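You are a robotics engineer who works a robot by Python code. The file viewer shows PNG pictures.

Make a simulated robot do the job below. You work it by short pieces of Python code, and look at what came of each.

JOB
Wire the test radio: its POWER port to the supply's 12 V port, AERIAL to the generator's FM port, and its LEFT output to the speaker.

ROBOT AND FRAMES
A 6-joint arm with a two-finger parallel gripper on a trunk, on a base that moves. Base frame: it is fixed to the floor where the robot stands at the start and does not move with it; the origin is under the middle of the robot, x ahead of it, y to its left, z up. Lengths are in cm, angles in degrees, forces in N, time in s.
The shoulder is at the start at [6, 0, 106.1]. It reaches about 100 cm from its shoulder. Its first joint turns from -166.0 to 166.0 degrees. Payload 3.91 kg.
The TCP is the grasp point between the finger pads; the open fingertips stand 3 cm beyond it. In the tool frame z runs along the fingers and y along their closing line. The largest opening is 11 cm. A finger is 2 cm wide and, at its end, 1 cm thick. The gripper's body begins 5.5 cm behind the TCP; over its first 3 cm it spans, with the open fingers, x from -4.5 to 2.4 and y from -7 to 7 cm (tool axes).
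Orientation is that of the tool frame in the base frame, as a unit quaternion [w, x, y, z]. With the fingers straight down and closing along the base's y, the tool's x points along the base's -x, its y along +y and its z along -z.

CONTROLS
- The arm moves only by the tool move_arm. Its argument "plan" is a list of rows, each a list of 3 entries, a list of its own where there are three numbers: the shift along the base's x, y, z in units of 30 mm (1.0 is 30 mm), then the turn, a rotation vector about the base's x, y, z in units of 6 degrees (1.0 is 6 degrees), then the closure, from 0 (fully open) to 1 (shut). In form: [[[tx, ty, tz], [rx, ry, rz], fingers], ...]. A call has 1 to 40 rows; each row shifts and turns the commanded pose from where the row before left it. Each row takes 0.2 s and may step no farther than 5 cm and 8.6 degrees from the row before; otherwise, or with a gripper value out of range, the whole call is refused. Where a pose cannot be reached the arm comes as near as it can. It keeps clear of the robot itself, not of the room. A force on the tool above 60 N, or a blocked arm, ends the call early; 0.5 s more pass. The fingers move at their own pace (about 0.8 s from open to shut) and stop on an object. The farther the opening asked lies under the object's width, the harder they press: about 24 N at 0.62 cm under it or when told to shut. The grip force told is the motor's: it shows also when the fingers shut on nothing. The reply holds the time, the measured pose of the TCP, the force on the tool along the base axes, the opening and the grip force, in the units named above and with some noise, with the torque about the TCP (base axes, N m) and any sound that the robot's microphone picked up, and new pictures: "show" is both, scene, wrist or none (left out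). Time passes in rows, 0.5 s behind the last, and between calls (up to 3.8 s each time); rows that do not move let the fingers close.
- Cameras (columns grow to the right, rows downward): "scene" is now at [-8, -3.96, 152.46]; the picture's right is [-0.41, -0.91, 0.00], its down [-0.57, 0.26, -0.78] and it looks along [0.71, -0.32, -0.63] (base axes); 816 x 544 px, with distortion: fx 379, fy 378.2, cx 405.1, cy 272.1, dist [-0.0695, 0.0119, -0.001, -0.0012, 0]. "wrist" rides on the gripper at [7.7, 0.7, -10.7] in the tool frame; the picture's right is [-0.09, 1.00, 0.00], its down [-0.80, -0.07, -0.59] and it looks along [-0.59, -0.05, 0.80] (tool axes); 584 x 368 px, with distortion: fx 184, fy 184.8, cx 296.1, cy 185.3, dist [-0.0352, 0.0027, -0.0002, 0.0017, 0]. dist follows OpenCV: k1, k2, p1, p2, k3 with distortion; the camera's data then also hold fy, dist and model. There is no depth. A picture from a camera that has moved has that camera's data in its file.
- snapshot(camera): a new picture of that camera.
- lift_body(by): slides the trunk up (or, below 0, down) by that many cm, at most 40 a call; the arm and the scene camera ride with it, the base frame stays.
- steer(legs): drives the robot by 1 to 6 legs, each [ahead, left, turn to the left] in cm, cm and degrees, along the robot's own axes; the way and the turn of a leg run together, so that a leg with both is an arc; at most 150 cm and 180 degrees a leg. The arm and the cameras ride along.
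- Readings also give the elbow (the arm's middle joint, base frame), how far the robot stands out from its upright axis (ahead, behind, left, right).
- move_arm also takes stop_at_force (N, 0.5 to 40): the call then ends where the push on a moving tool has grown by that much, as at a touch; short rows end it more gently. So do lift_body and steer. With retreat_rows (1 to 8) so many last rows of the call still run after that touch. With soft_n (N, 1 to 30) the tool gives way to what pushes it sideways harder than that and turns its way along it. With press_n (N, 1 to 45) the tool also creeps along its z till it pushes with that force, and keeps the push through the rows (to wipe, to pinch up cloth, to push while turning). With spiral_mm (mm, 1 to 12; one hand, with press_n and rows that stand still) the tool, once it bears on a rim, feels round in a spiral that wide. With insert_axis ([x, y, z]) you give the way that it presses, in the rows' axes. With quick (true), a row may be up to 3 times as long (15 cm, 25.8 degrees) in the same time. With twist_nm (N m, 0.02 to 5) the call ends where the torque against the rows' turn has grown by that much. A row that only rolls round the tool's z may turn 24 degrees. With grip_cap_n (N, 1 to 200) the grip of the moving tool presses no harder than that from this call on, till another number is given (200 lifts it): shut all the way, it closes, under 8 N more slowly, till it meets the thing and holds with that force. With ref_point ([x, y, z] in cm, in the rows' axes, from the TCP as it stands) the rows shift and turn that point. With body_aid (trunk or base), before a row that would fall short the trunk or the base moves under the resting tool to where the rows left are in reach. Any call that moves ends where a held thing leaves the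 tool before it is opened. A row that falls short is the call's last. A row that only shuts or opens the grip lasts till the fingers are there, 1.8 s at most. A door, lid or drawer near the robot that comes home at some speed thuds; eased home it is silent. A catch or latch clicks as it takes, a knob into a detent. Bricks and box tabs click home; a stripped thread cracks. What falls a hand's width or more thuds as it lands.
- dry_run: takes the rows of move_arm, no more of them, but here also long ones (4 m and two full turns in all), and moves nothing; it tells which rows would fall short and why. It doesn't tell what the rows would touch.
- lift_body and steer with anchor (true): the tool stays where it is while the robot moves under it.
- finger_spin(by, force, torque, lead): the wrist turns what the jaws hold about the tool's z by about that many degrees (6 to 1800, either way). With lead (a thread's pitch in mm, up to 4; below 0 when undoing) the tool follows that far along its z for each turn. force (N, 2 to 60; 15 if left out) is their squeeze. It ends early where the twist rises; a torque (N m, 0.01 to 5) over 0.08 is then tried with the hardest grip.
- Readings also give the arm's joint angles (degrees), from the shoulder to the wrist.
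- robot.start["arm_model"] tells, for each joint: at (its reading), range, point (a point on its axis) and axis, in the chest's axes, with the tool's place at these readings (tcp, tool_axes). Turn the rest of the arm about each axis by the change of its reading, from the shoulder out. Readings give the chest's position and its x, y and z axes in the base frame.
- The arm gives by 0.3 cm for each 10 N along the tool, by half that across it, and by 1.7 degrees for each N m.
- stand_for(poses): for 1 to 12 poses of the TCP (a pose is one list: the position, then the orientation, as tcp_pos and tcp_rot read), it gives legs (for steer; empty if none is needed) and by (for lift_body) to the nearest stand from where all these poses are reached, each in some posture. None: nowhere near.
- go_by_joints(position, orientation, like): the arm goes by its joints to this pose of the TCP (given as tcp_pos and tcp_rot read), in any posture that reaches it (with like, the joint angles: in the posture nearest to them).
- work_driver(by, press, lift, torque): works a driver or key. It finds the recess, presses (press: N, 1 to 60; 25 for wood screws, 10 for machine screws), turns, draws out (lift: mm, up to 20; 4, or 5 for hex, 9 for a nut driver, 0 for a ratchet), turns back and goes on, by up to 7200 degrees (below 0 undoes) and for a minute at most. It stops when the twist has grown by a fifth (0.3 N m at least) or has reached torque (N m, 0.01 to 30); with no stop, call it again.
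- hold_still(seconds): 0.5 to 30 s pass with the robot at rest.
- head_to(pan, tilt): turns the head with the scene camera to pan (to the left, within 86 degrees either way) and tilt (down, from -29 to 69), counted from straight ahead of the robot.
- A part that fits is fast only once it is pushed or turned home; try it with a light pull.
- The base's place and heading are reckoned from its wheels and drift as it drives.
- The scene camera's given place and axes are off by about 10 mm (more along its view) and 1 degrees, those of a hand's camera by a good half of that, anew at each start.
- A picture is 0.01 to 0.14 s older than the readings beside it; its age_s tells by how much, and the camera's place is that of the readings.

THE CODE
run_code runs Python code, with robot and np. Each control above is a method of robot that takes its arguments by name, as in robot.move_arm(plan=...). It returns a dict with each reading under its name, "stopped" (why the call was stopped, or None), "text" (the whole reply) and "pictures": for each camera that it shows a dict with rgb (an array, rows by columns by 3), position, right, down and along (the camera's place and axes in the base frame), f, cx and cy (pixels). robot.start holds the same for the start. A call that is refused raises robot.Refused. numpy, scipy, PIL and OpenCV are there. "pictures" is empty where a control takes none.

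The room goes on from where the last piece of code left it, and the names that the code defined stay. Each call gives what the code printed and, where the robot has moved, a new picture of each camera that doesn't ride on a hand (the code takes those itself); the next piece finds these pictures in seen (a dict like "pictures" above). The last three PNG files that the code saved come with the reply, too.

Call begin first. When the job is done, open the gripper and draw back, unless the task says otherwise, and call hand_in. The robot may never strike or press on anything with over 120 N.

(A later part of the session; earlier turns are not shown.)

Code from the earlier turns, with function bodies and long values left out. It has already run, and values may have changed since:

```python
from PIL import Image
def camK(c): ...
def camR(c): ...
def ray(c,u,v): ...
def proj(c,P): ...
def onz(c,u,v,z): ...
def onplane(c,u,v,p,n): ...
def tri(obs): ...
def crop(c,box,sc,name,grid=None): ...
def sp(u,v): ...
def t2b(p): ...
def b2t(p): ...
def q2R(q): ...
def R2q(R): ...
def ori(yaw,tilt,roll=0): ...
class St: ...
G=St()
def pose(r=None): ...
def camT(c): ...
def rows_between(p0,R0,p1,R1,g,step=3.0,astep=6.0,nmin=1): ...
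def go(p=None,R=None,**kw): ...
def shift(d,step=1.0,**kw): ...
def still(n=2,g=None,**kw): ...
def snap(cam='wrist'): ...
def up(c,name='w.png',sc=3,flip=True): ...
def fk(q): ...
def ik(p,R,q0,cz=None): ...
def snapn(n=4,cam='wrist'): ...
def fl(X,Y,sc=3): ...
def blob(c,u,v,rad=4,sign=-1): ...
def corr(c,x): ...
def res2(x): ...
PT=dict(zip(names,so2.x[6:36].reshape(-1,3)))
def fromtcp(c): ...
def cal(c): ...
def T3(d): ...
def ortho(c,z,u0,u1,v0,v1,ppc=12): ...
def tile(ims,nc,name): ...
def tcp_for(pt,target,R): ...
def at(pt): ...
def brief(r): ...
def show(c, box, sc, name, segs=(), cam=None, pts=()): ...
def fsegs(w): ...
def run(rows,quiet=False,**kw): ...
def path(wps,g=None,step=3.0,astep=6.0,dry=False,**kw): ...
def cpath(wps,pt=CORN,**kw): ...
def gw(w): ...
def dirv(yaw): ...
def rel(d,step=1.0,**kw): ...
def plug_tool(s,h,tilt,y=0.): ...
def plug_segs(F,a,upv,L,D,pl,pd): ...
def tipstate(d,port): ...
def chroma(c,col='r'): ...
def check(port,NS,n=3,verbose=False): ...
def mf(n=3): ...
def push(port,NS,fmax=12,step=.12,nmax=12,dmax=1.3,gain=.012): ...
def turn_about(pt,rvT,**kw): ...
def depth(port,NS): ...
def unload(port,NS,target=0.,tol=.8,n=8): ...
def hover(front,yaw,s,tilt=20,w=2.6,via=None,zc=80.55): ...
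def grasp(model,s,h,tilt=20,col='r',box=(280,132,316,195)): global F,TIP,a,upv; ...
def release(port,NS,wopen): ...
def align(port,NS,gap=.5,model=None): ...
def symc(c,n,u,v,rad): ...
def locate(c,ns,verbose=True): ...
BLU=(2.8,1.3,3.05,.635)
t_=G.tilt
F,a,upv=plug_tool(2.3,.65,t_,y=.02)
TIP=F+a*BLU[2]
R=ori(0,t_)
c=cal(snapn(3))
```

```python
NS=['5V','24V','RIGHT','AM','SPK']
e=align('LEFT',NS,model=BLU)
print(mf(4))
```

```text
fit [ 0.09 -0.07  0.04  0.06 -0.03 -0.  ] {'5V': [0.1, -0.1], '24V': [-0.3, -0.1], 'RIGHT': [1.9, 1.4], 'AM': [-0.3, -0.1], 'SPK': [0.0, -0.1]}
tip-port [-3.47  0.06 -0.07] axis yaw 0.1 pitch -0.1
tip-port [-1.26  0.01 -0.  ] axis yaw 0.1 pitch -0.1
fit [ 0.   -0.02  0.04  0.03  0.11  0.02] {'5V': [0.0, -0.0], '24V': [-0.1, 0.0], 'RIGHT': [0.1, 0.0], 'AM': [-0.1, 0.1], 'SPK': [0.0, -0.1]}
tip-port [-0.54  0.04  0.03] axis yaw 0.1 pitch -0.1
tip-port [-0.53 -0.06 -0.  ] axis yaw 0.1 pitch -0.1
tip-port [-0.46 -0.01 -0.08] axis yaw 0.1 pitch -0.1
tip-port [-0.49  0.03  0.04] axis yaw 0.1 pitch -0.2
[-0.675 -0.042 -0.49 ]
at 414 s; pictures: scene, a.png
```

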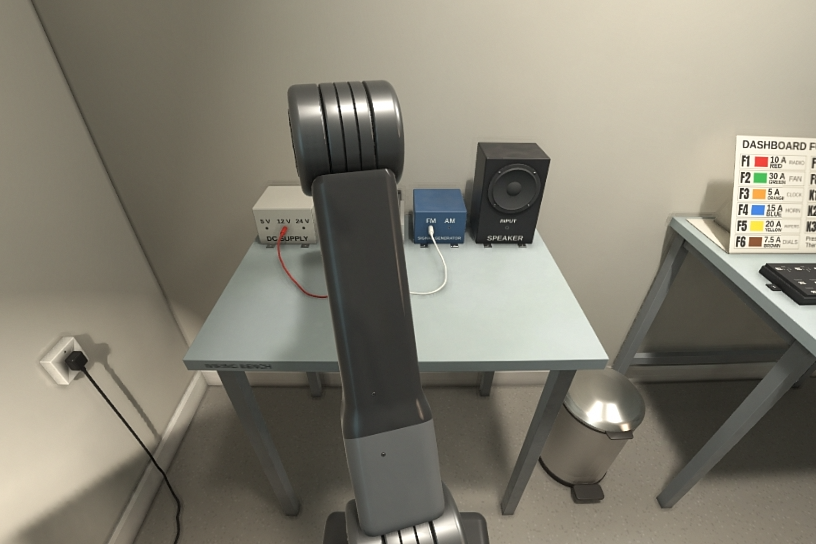

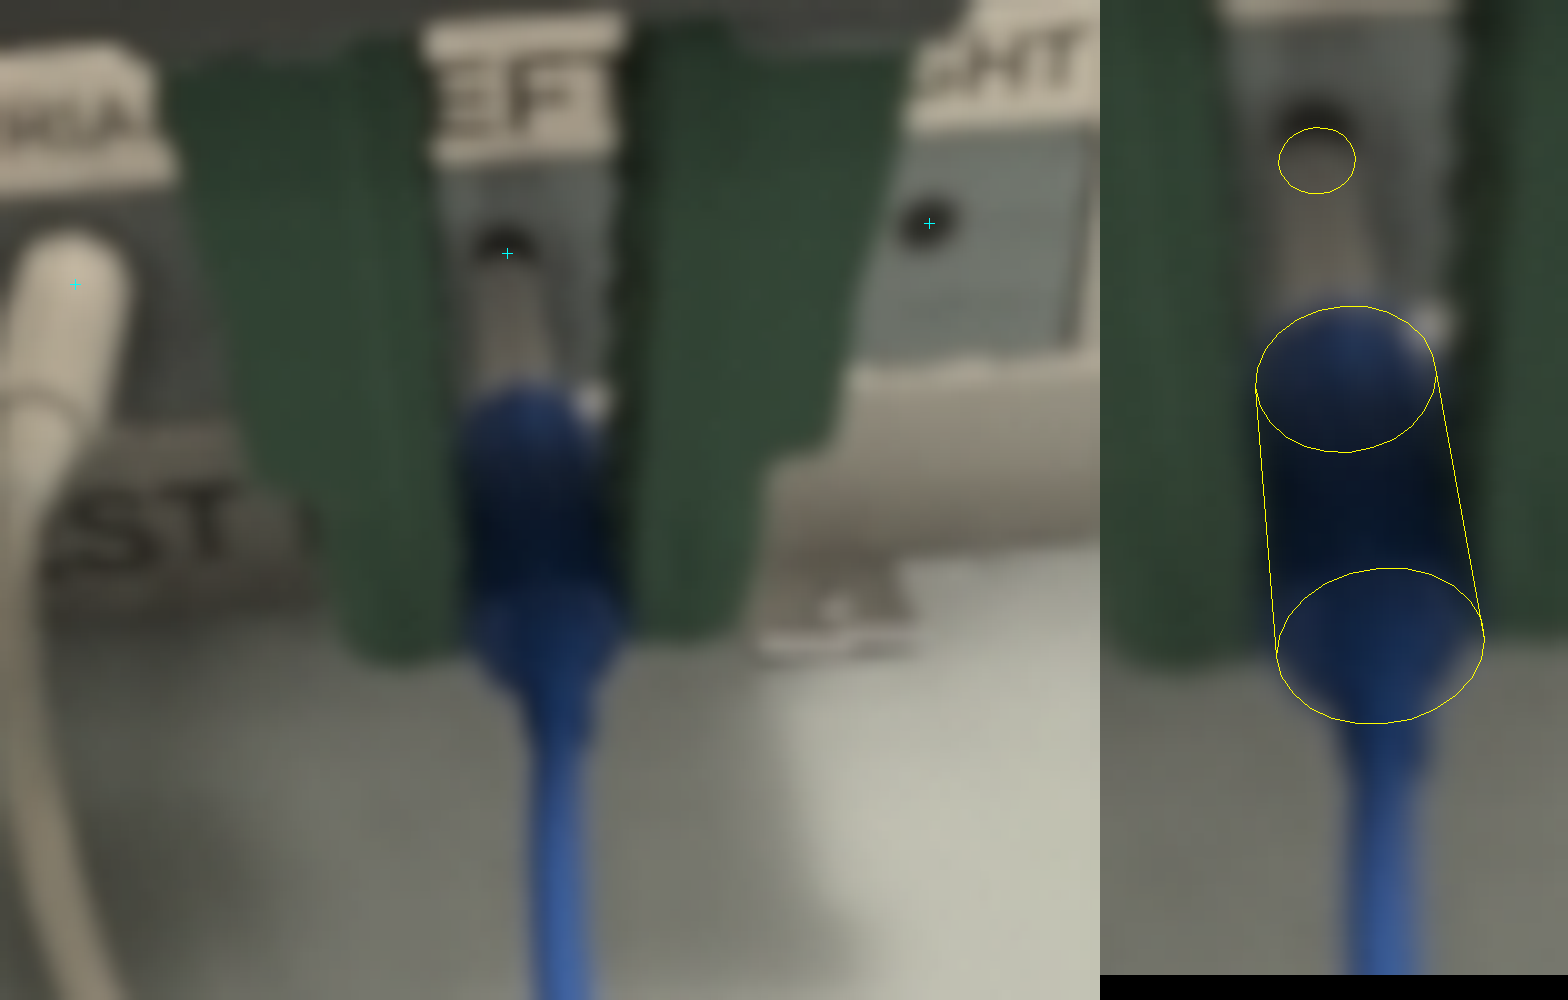

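```python
rel([.6-e[0],-.02,-.04],step=.06,stop_at_force=4)
e=check('LEFT',NS); f=mf(); print(f)
if e[0]>.35: e=push('LEFT',NS,fmax=7,step=.22,nmax=12,dmax=3.3)
```

```text
t 418.1 tcp [70.11  7.95 87.67] corner [70.19  7.95 84.51] yaw 0.3 tilt 20.0 roll 0.0 F [-0.6  2.1 -0.8] M [0.06 0.08 0.08] w 1.26 ff 23.6 stop None
tip-port [ 0.72 -0.07 -0.03] axis yaw 0.4 pitch -0.1
[-0.891  2.465 -0.98 ]
F [-1.2  2.2 -0.5] tip [ 0.72 -0.07 -0.03] w 1.26
F [-1.  2. -1.] tip [ 0.89 -0.07 -0.03] w 1.26
F [-2.3  1.5 -0.5] tip [ 1.07 -0.05 -0.03] w 1.26
F [-4.   0.3 -0.5] tip [ 1.18 -0.03 -0.03] w 1.25
F [-3.  -0.1  0.8] tip [ 1.52 -0.04 -0.05] w 1.26
F [-3.5  1.5 -0.7] tip [ 1.66 -0.04 -0.06] w 1.26
F [-5.9  0.2  0.4] tip [ 1.83 -0.03 -0.06] w 1.26
F [-8.8 -0.   0.5] tip [ 1.95 -0.03 -0.06] w 1.26
at 429 s; pictures: scene
```

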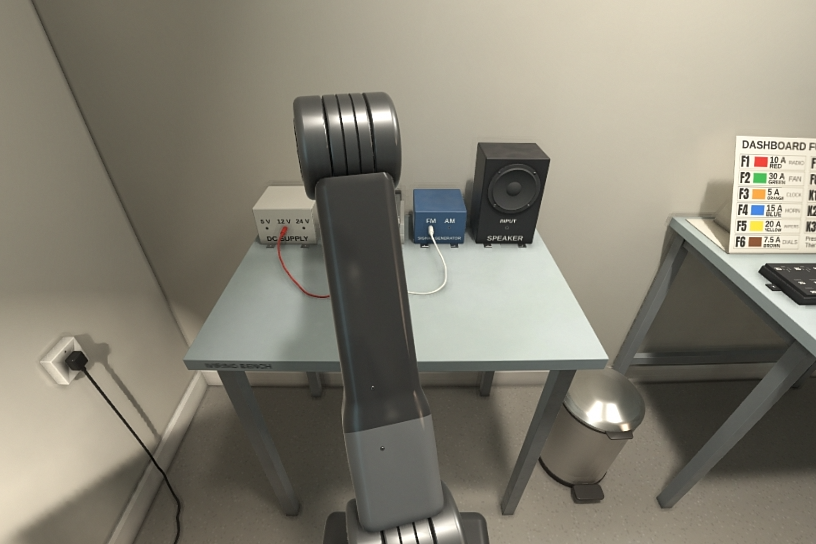

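```python
turn_about(TIP,[0,-.6,0],quiet=True)
e=push('LEFT',NS,fmax=17,step=.15,nmax=16,dmax=3.35); brief(G.last)
```

```text
F [-8.5  0.  -0.3] tip [ 1.97 -0.04 -0.08] w 1.26
F [-11.    1.    0.4] tip [ 2.02 -0.03 -0.08] w 1.26
F [-9.3  2.  -0.3] tip [ 2.22 -0.04 -0.08] w 1.26
F [-9.4  0.4 -1.4] tip [ 2.37 -0.03 -0.04] w 1.26
F [-9.6 -0.  -0.8] tip [ 2.52 -0.03 -0.04] w 1.26
F [-9.3 -0.  -0.3] tip [ 2.62 -0.03 -0.04] w 1.26
F [-9.4  0.5  1. ] tip [ 2.76 -0.04 -0.04] w 1.26
   >> ['heard: snap']
F [-9.2  0.3  0.4] tip [ 2.96 -0.03 -0.05] w 1.26
F [-9.8  0.7  0.1] tip [ 3.07 -0.04 -0.05] w 1.26
F [-13.8   0.3   0.2] tip [ 3.07 -0.04 -0.07] w 1.26
F [-19.7   0.4  -0. ] tip [ 3.08 -0.04 -0.08] w 1.26
t 446.4 tcp [72.51  8.1  87.55] corner [72.57  8.09 84.39] yaw 0.1 tilt 19.5 roll -0.2 F [-20.2   0.4   0.2] M [0.02 0.48 0.12] w 1.26 ff 23.8 stop None
   mean F [-19.65   0.38  -0.03]
at 446 s; pictures: scene
```

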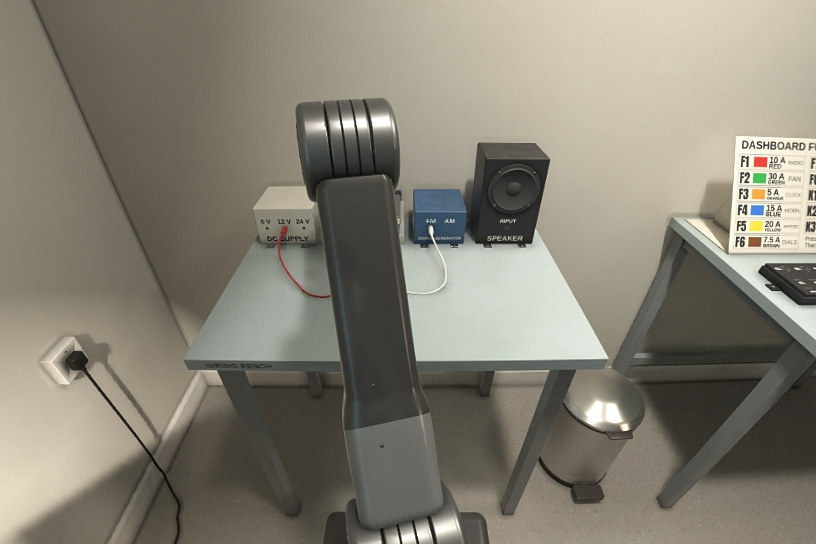

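```python
release('LEFT',NS,2.4)
cpath([([56,-5,97],ori(0,15)),([48,-28,97],ori(0,10))])
sc=snapn(3,'scene'); crop(sc,(250,200,470,460),5,'a.png')
```

```text
F [-19.5   0.5   0. ] tip [ 3.08 -0.04 -0.08]
F [-11.7   0.5   1.6] tip [ 3.09 -0.04 -0.07]
F [-3.6  0.6 -0.1] tip [ 3.08 -0.03 -0.06]
F [ 0.4 -0.6 -0.6] tip [ 3.08 -0.03 -0.05]
F [ 4.2 -1.  -2.4] tip [ 3.07 -0.04 -0.05]
F [ 1.5 -1.4 -0.6] tip [ 3.07 -0.04 -0.05]
F [-5.8 -1.7  0.8] tip [ 3.08 -0.03 -0.05]
t 455.5 tcp [72.47  8.14 87.51] corner [72.57  8.13 84.35] yaw 0.0 tilt 20.3 roll -0.2 F [-0.  -0.4  0.1] M [-0.    0.01  0.01] w 2.35 ff 0.0 stop None
   mean F [-0.1   0.25  0.16]
t 456.9 tcp [71.96  8.26 90.13] corner [72.06  8.25 86.97] yaw 0.0 tilt 20.3 roll -0.2 F [-0.8 -0.3  0.5] M [-0.04 -0.   -0.03] w 2.35 ff 0.0 stop None
t 458.2 tcp [66.74  8.23 95.99] corner [66.85  8.22 92.83] yaw 0.0 tilt 20.4 roll -0.2 F [ 0.8 -0.8  0.3] M [ 0.04  0.01 -0.01] w 2.35 ff 0.1 stop None
t 462.1 tcp [ 48.37 -28.11 100.19] corner [ 47.92 -28.09  97.06] yaw 0.1 tilt 10.4 roll 0.5 F [0.  0.4 0.2] M [-0.    0.03  0.03] w 2.35 ff 0.0 stop None
at 463 s; pictures: scene, a.png
```

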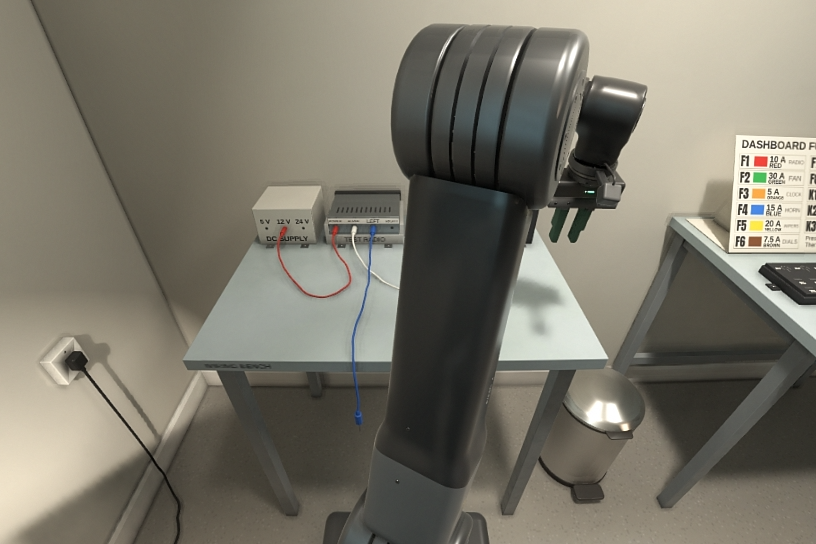

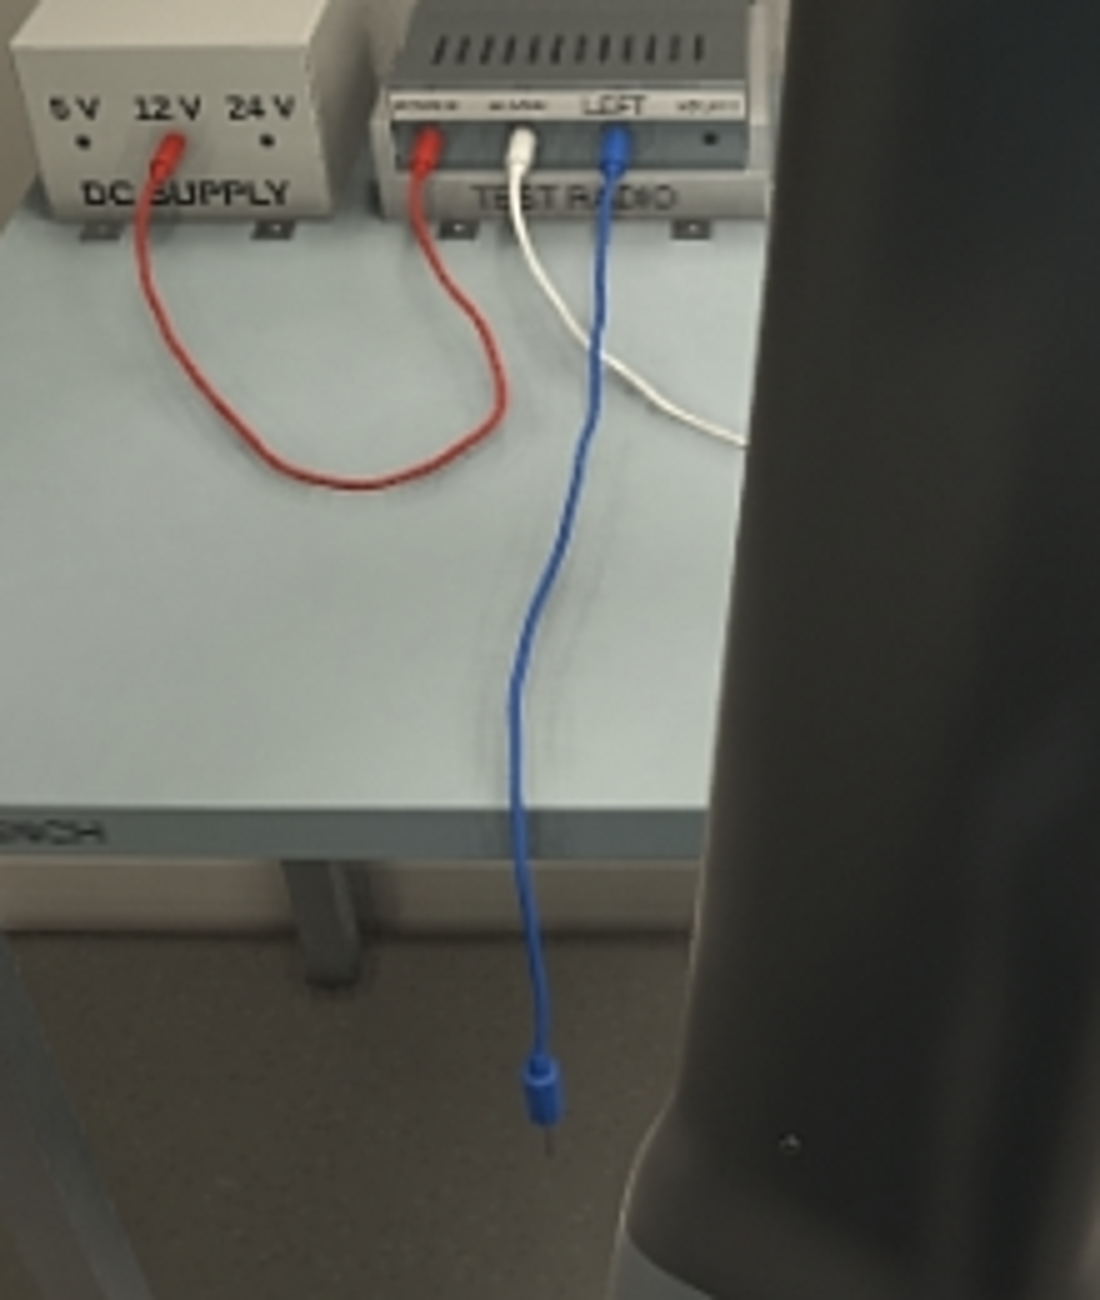

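```python
cpath([([43,9,92],ori(0,5))],dry=True)
cpath([([43,9,92],ori(0,5))],g=gw(3))
ca=cal(snapn(2)); 
cpath([([41,5,88],ori(0,5))])
cb=cal(snapn(2)); 
tile([ortho(ca,80.3,32,56,0,18,45),ortho(cb,80.3,32,56,0,18,45)],2,'a.png'); up(ca,sc=2)
```

```text
every row is in reach
t 465.8 tcp [43.93  9.26 95.01] corner [43.21  9.27 91.93] yaw -0.1 tilt 5.1 roll 0.2 F [0.6 1.3 0.6] M [ 0.   -0.01  0.01] w 2.97 ff 0.1 stop None
t 468.0 tcp [42.    4.89 90.99] corner [41.27  4.91 87.91] yaw -0.1 tilt 5.1 roll 0.3 F [-0.5 -0.1 -0.7] M [-0.01  0.    0.  ] w 2.97 ff 0.2 stop None
at 469 s; pictures: scene, a.png, w.png
```

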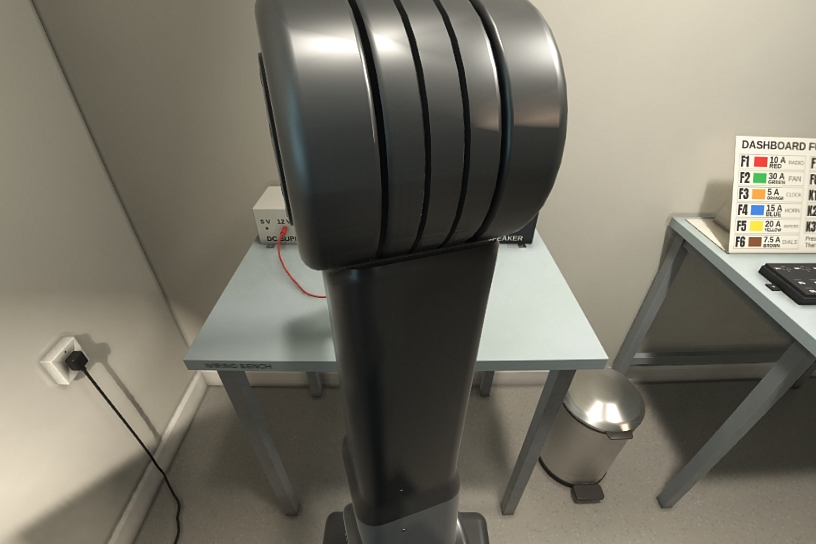

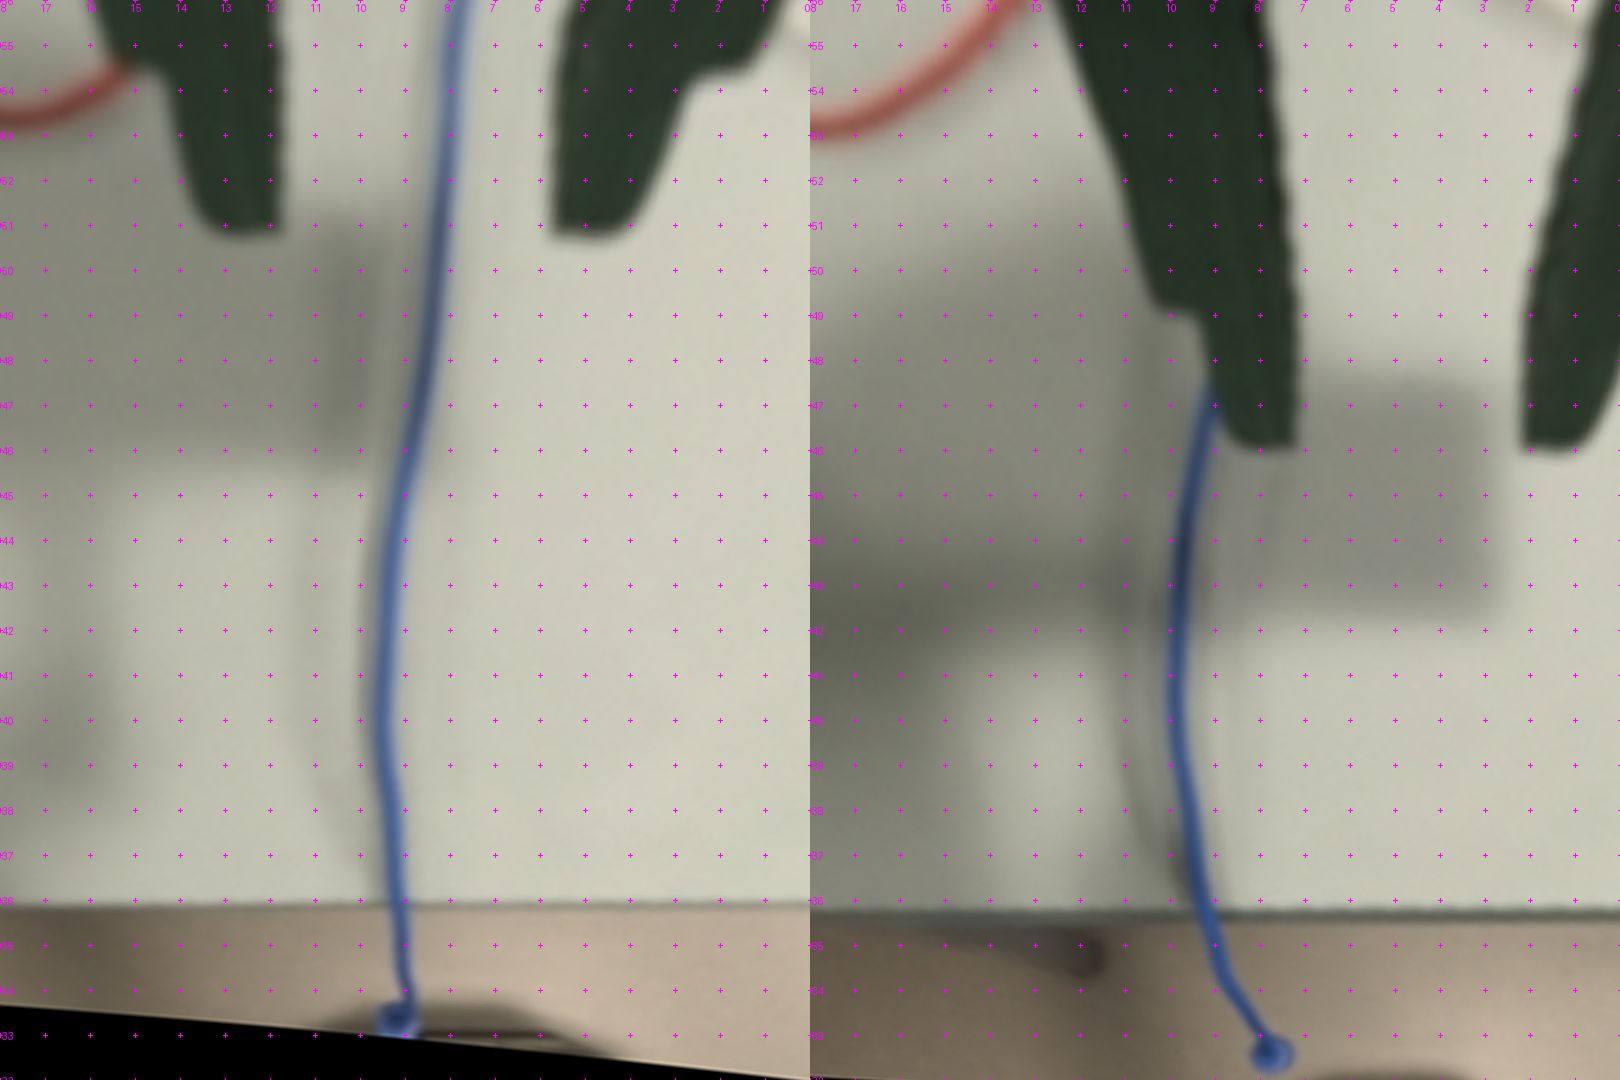

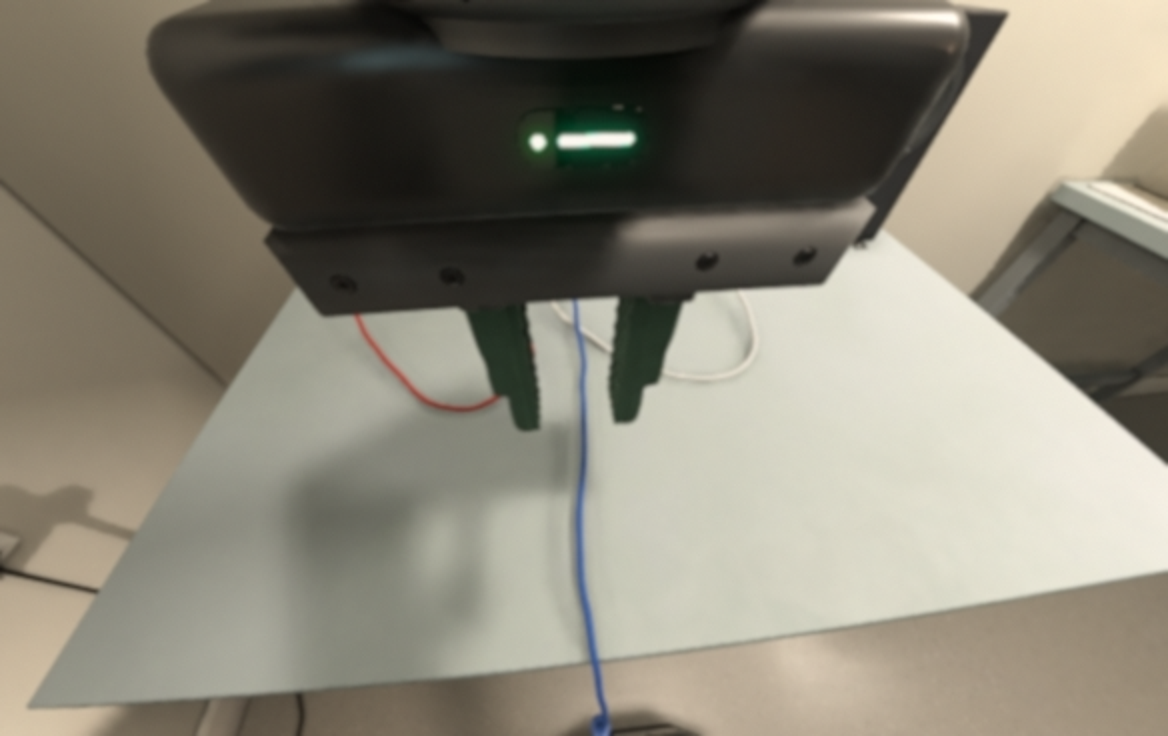

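```python
print('hanging plug',tri([(ca,*proj(ca,[33.35,9.2,80.3])),(cb,*proj(cb,[32.6,7.75,80.3]))]))
R=ori(0,3)
cpath([([37.6,9.4,85],R)],step=1.5)
cpath([([37.6,9.4,80.4],R)],step=.5,stop_at_force=3)
c0=cal(snapn(2))
still(1,g=1.0,grip_cap_n=12); still(3)
c1=cal(snapn(2))
tile([show(x,(230,40,370,230),5,None) for x in(c0,c1)],2,'a.png')
```

```text
hanging plug (array([32.538,  8.899, 68.585]), [0.06, 0.06])
t 470.0 tcp [38.46  9.33 88.14] corner [37.63  9.32 85.09] yaw -0.1 tilt 3.1 roll -0.2 F [-0.1 -0.4 -0.4] M [ 0.01 -0.03  0.03] w 2.97 ff 0.0 stop None
t 472.3 tcp [38.49  9.42 83.4 ] corner [37.66  9.41 80.35] yaw -0.1 tilt 3.1 roll -0.2 F [-0.6 -0.5  0.3] M [-0.01 -0.    0.03] w 2.97 ff 0.1 stop None
t 475.0 tcp [38.5   9.41 83.42] corner [37.67  9.42 80.37] yaw -0.1 tilt 3.2 roll 0.1 F [ 0.8 -0.6  0.1] M [0.02 0.01 0.01] w 0.32 ff 13.8 stop None
   mean F [-0.02  0.04  0.11]
t 475.7 tcp [38.5   9.41 83.42] corner [37.67  9.42 80.37] yaw -0.1 tilt 3.2 roll 0.1 F [ 0.5 -0.1 -0.8] M [ 0.04 -0.    0.01] w 0.32 ff 12.9 stop None
   mean F [ 0.23 -0.31  0.32]
at 476 s; pictures: scene, a.png
```

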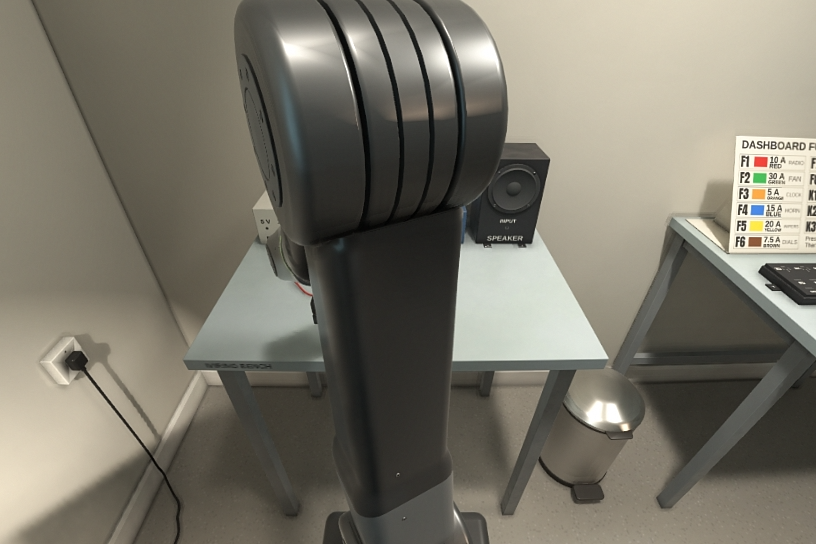

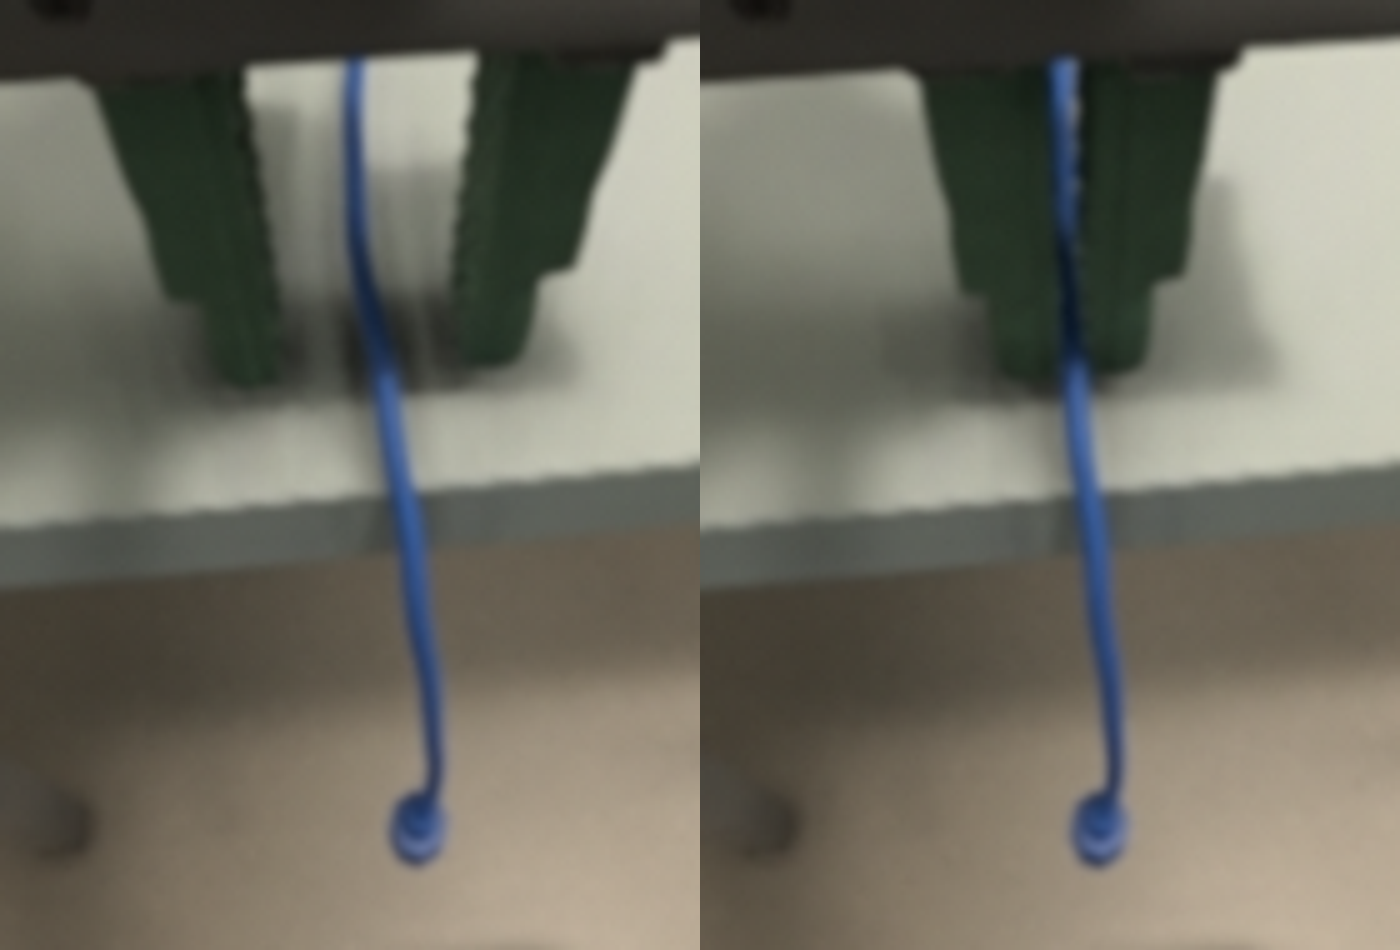

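```python
cpath([([39.3,9.3,88],R),([41,9,96],R),([44,8.5,102],R)],step=.8,stop_at_force=3)
cpath([([47,6,102],ori(15,3))],step=.8,astep=3)
still(4,quiet=True)
c0=cal(snapn(2)); up(c0,sc=2)
```

```text
t 488.5 tcp [ 44.82   8.54 105.12] corner [ 43.98   8.55 102.07] yaw -0.1 tilt 3.1 roll 0.0 F [-0.3  0.1 -0.7] M [-0.    0.02  0.  ] w 0.32 ff 13.4 stop None
t 490.1 tcp [ 47.98   6.12 105.09] corner [ 47.16   5.92 102.04] yaw 14.9 tilt 2.9 roll 0.3 F [ 0.2 -0.2 -0.7] M [ 0.02 -0.02  0.  ] w 0.32 ff 13.3 stop None
at 492 s; pictures: scene, w.png
```

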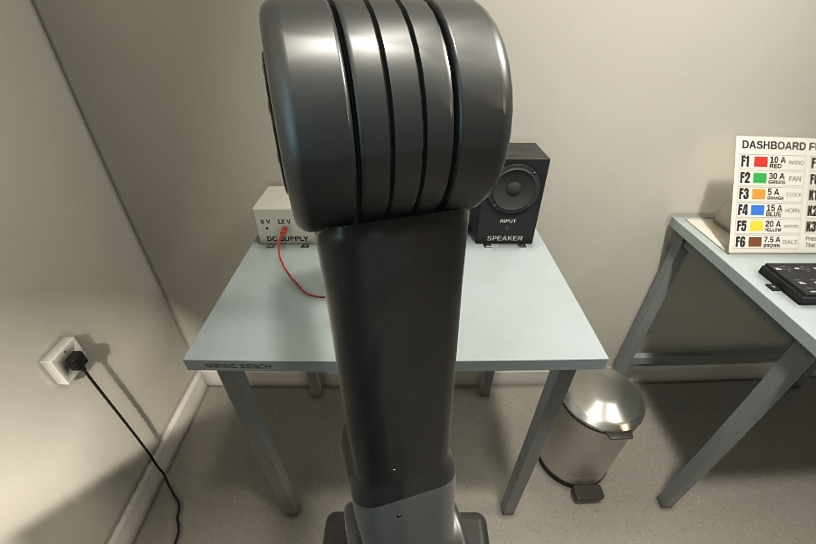

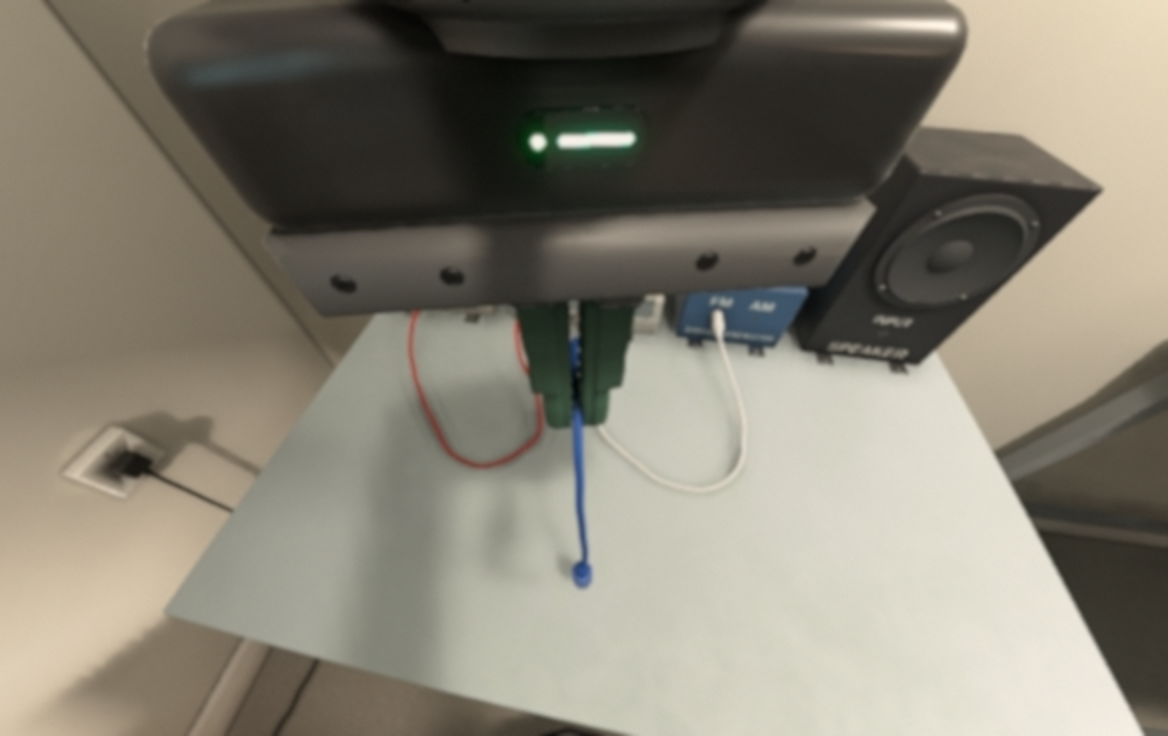

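```python
R=ori(88,3)
cpath([([51.5,-10,101.3],R)],step=.8,astep=3.5)
still(4,quiet=True)
c0=cal(snapn(1))
cpath([([51.5,-10,98.3],R),([51,-7,94],R),([50.5,-3,88.5],R)],step=.6)
c1=cal(snapn(1))
tile([Image.fromarray(x['rgb']).rotate(180).resize((934,589),Image.BICUBIC) for x in(c0,c1)],2,'a.png')
```

```text
t 500.4 tcp [ 51.49  -9.06 104.58] corner [ 51.44  -9.9  101.53] yaw 88.2 tilt 3.1 roll 0.5 F [ 0.4  0.2 -0.4] M [ 0.   -0.04 -0.05] w 0.32 ff 13.6 stop None
t 507.7 tcp [50.49 -2.15 91.58] corner [50.47 -2.99 88.53] yaw 88.2 tilt 3.0 roll -0.1 F [-0.7  0.4 -1. ] M [0.   0.   0.02] w 0.32 ff 13.2 stop None
at 508 s; pictures: scene, a.png
```

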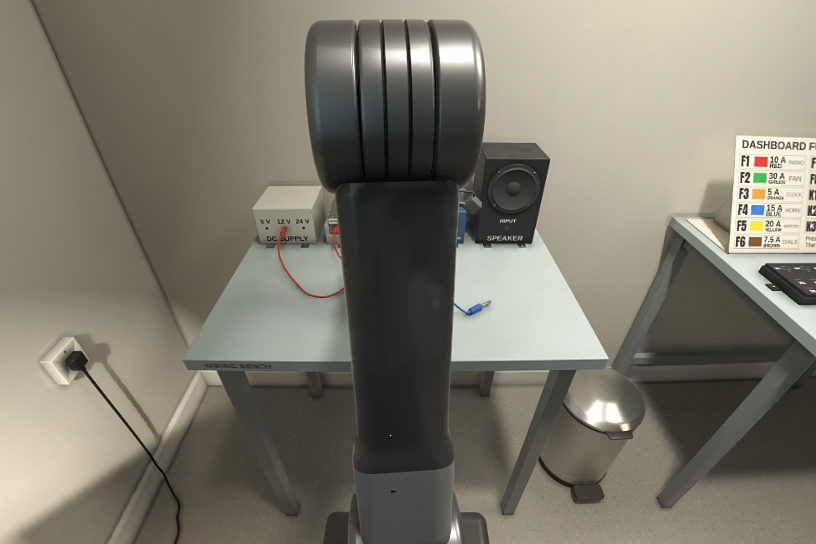

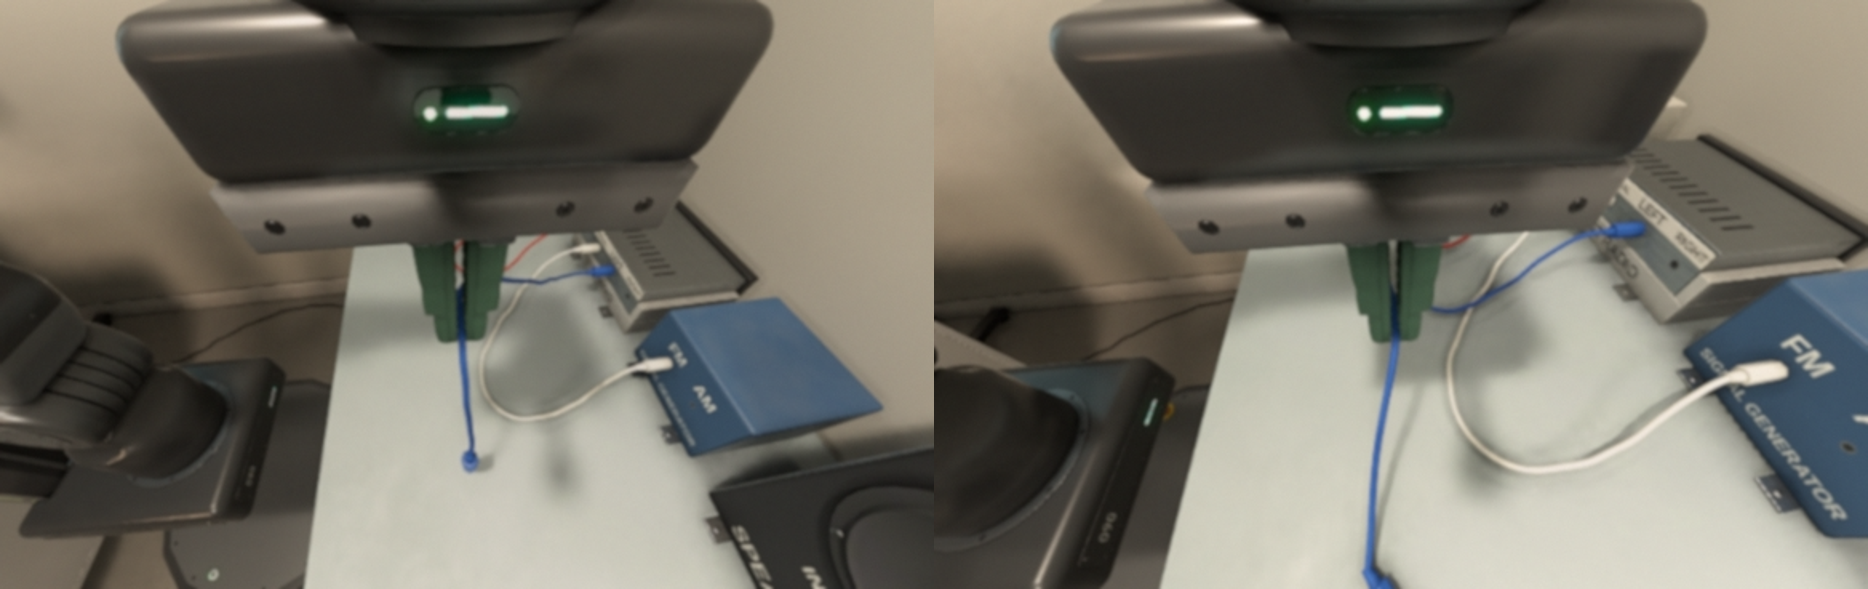

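```python
cpath([([50.3,-1,84],R),([50.2,-.3,80.8],R)],step=.6,stop_at_force=3)
still(1,g=gw(2.5),grip_cap_n=200); still(3,quiet=True)
rel([0,0,10],step=1.2)
cpath([([52,-15,90],ori(10,12))],astep=6)
c=cal(snapn(3)); ortho(c,80.65,41,59,-26,0,55).save('a.png'); up(c,sc=2)
```

```text
t 511.8 tcp [50.09  0.79 83.86] corner [50.06 -0.05 80.81] yaw 88.2 tilt 3.1 roll 0.0 F [-0.  -0.4  0.3] M [-0.   -0.01 -0.01] w 0.32 ff 12.9 stop None
t 512.6 tcp [50.16  0.71 83.97] corner [50.13 -0.13 80.92] yaw 88.2 tilt 3.1 roll 0.0 F [-0.4  0.3  1.2] M [ 0.   -0.03  0.  ] w 2.54 ff 0.2 stop None
   mean F [-0.18 -0.16  0.33]
t 515.7 tcp [50.11  0.66 94.09] corner [50.08 -0.18 91.04] yaw 88.2 tilt 3.1 roll 0.0 F [-0.8 -0.7  0.6] M [ 0.08 -0.    0.02] w 2.54 ff 0.1 stop None
t 518.9 tcp [ 52.38 -15.03  93.19] corner [ 52.03 -15.07  90.05] yaw 9.4 tilt 12.1 roll 0.4 F [ 0.  -0.1 -0.5] M [-0.02 -0.    0.01] w 2.54 ff 0.1 stop None
at 519 s; pictures: scene, a.png, w.png
```

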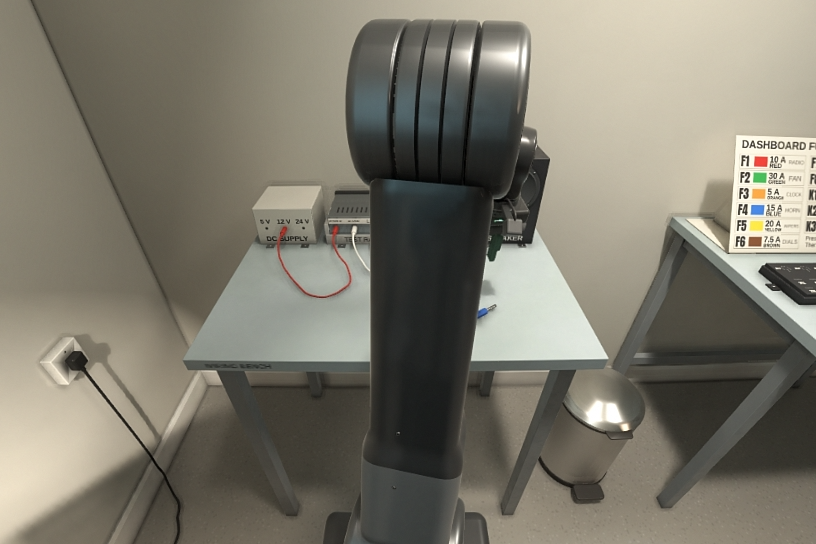

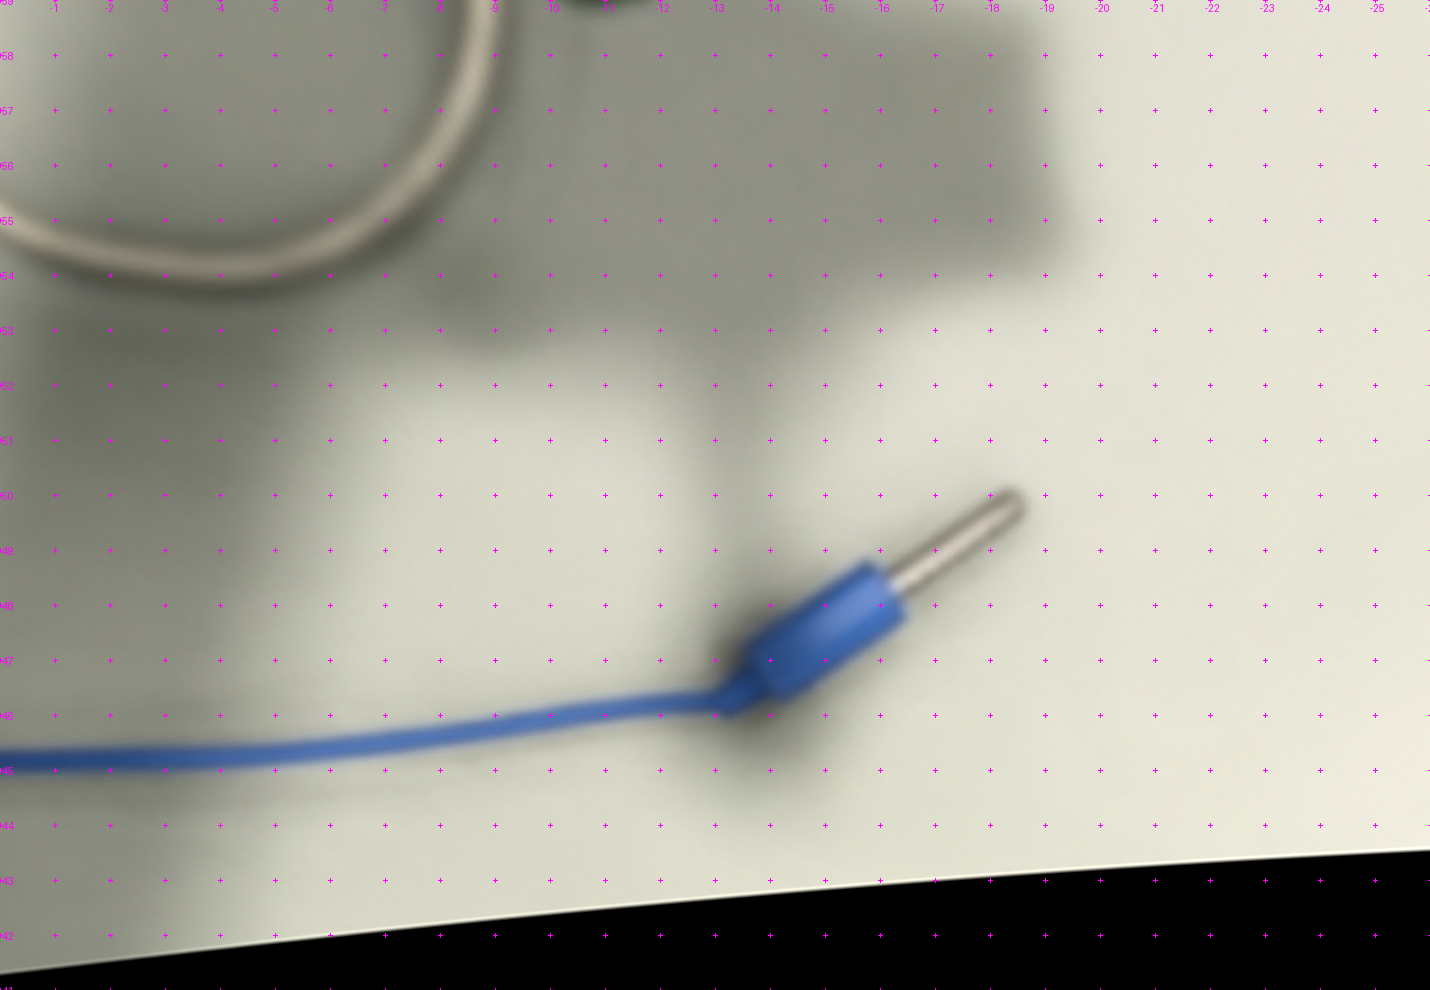

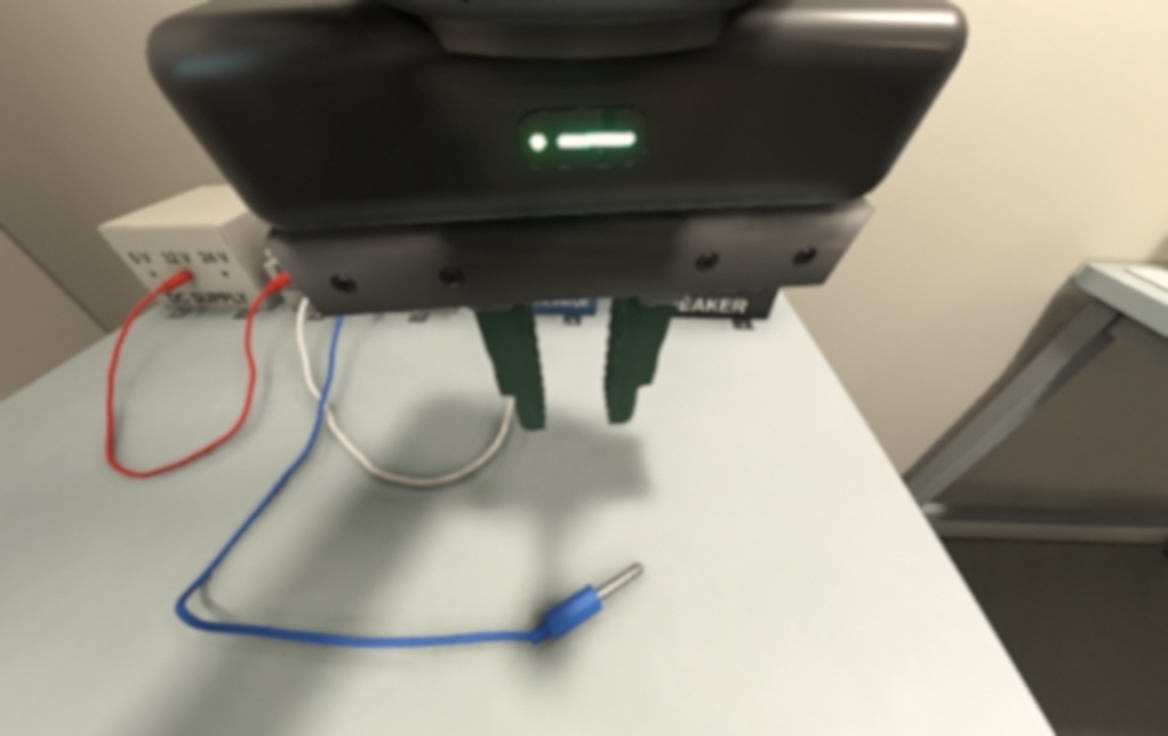

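```python
cA=c
cpath([([52.5,-13,85.5],ori(35,30))])
cB=cal(snapn(3)); ortho(cB,80.65,43,53,-21,-11,80).save('b.png')
cC=hover([48.3,-16.1],-55.5,2.15,tilt=32,w=2.8,via=[48,-14,88],zc=80.65)
```

```text
t 521.0 tcp [ 52.   -13.57  88.76] corner [ 52.53 -13.19  85.66] yaw 34.9 tilt 30.2 roll 0.2 F [-0.3 -0.3 -0.2] M [-0.   -0.01 -0.03] w 2.54 ff 0.1 stop None
t 525.7 tcp [ 47.39 -13.41  91.17] corner [ 47.81 -14.02  88.09] yaw -55.7 tilt 31.8 roll 0.1 F [-0.   0.3 -0.9] M [ 0.    0.   -0.02] w 2.82 ff 0.0 stop None
t 526.9 tcp [ 46.58 -13.74  91.  ] corner [ 47.01 -14.33  87.92] yaw -55.4 tilt 31.8 roll 0.2 F [-0.4  0.7 -0.4] M [-0.02  0.02  0.  ] w 2.82 ff 0.1 stop None
t 529.3 tcp [ 46.62 -13.64  86.15] corner [ 47.05 -14.23  83.07] yaw -55.4 tilt 31.8 roll 0.2 F [-0.7 -1.2 -0.3] M [ 0.   -0.03  0.02] w 2.82 ff 0.1 stop None
[-0.3, 15.9, 0.0, 113.4, -42.8, 39.6, 86.7]
at 530 s; pictures: scene, b.png, a.png
```

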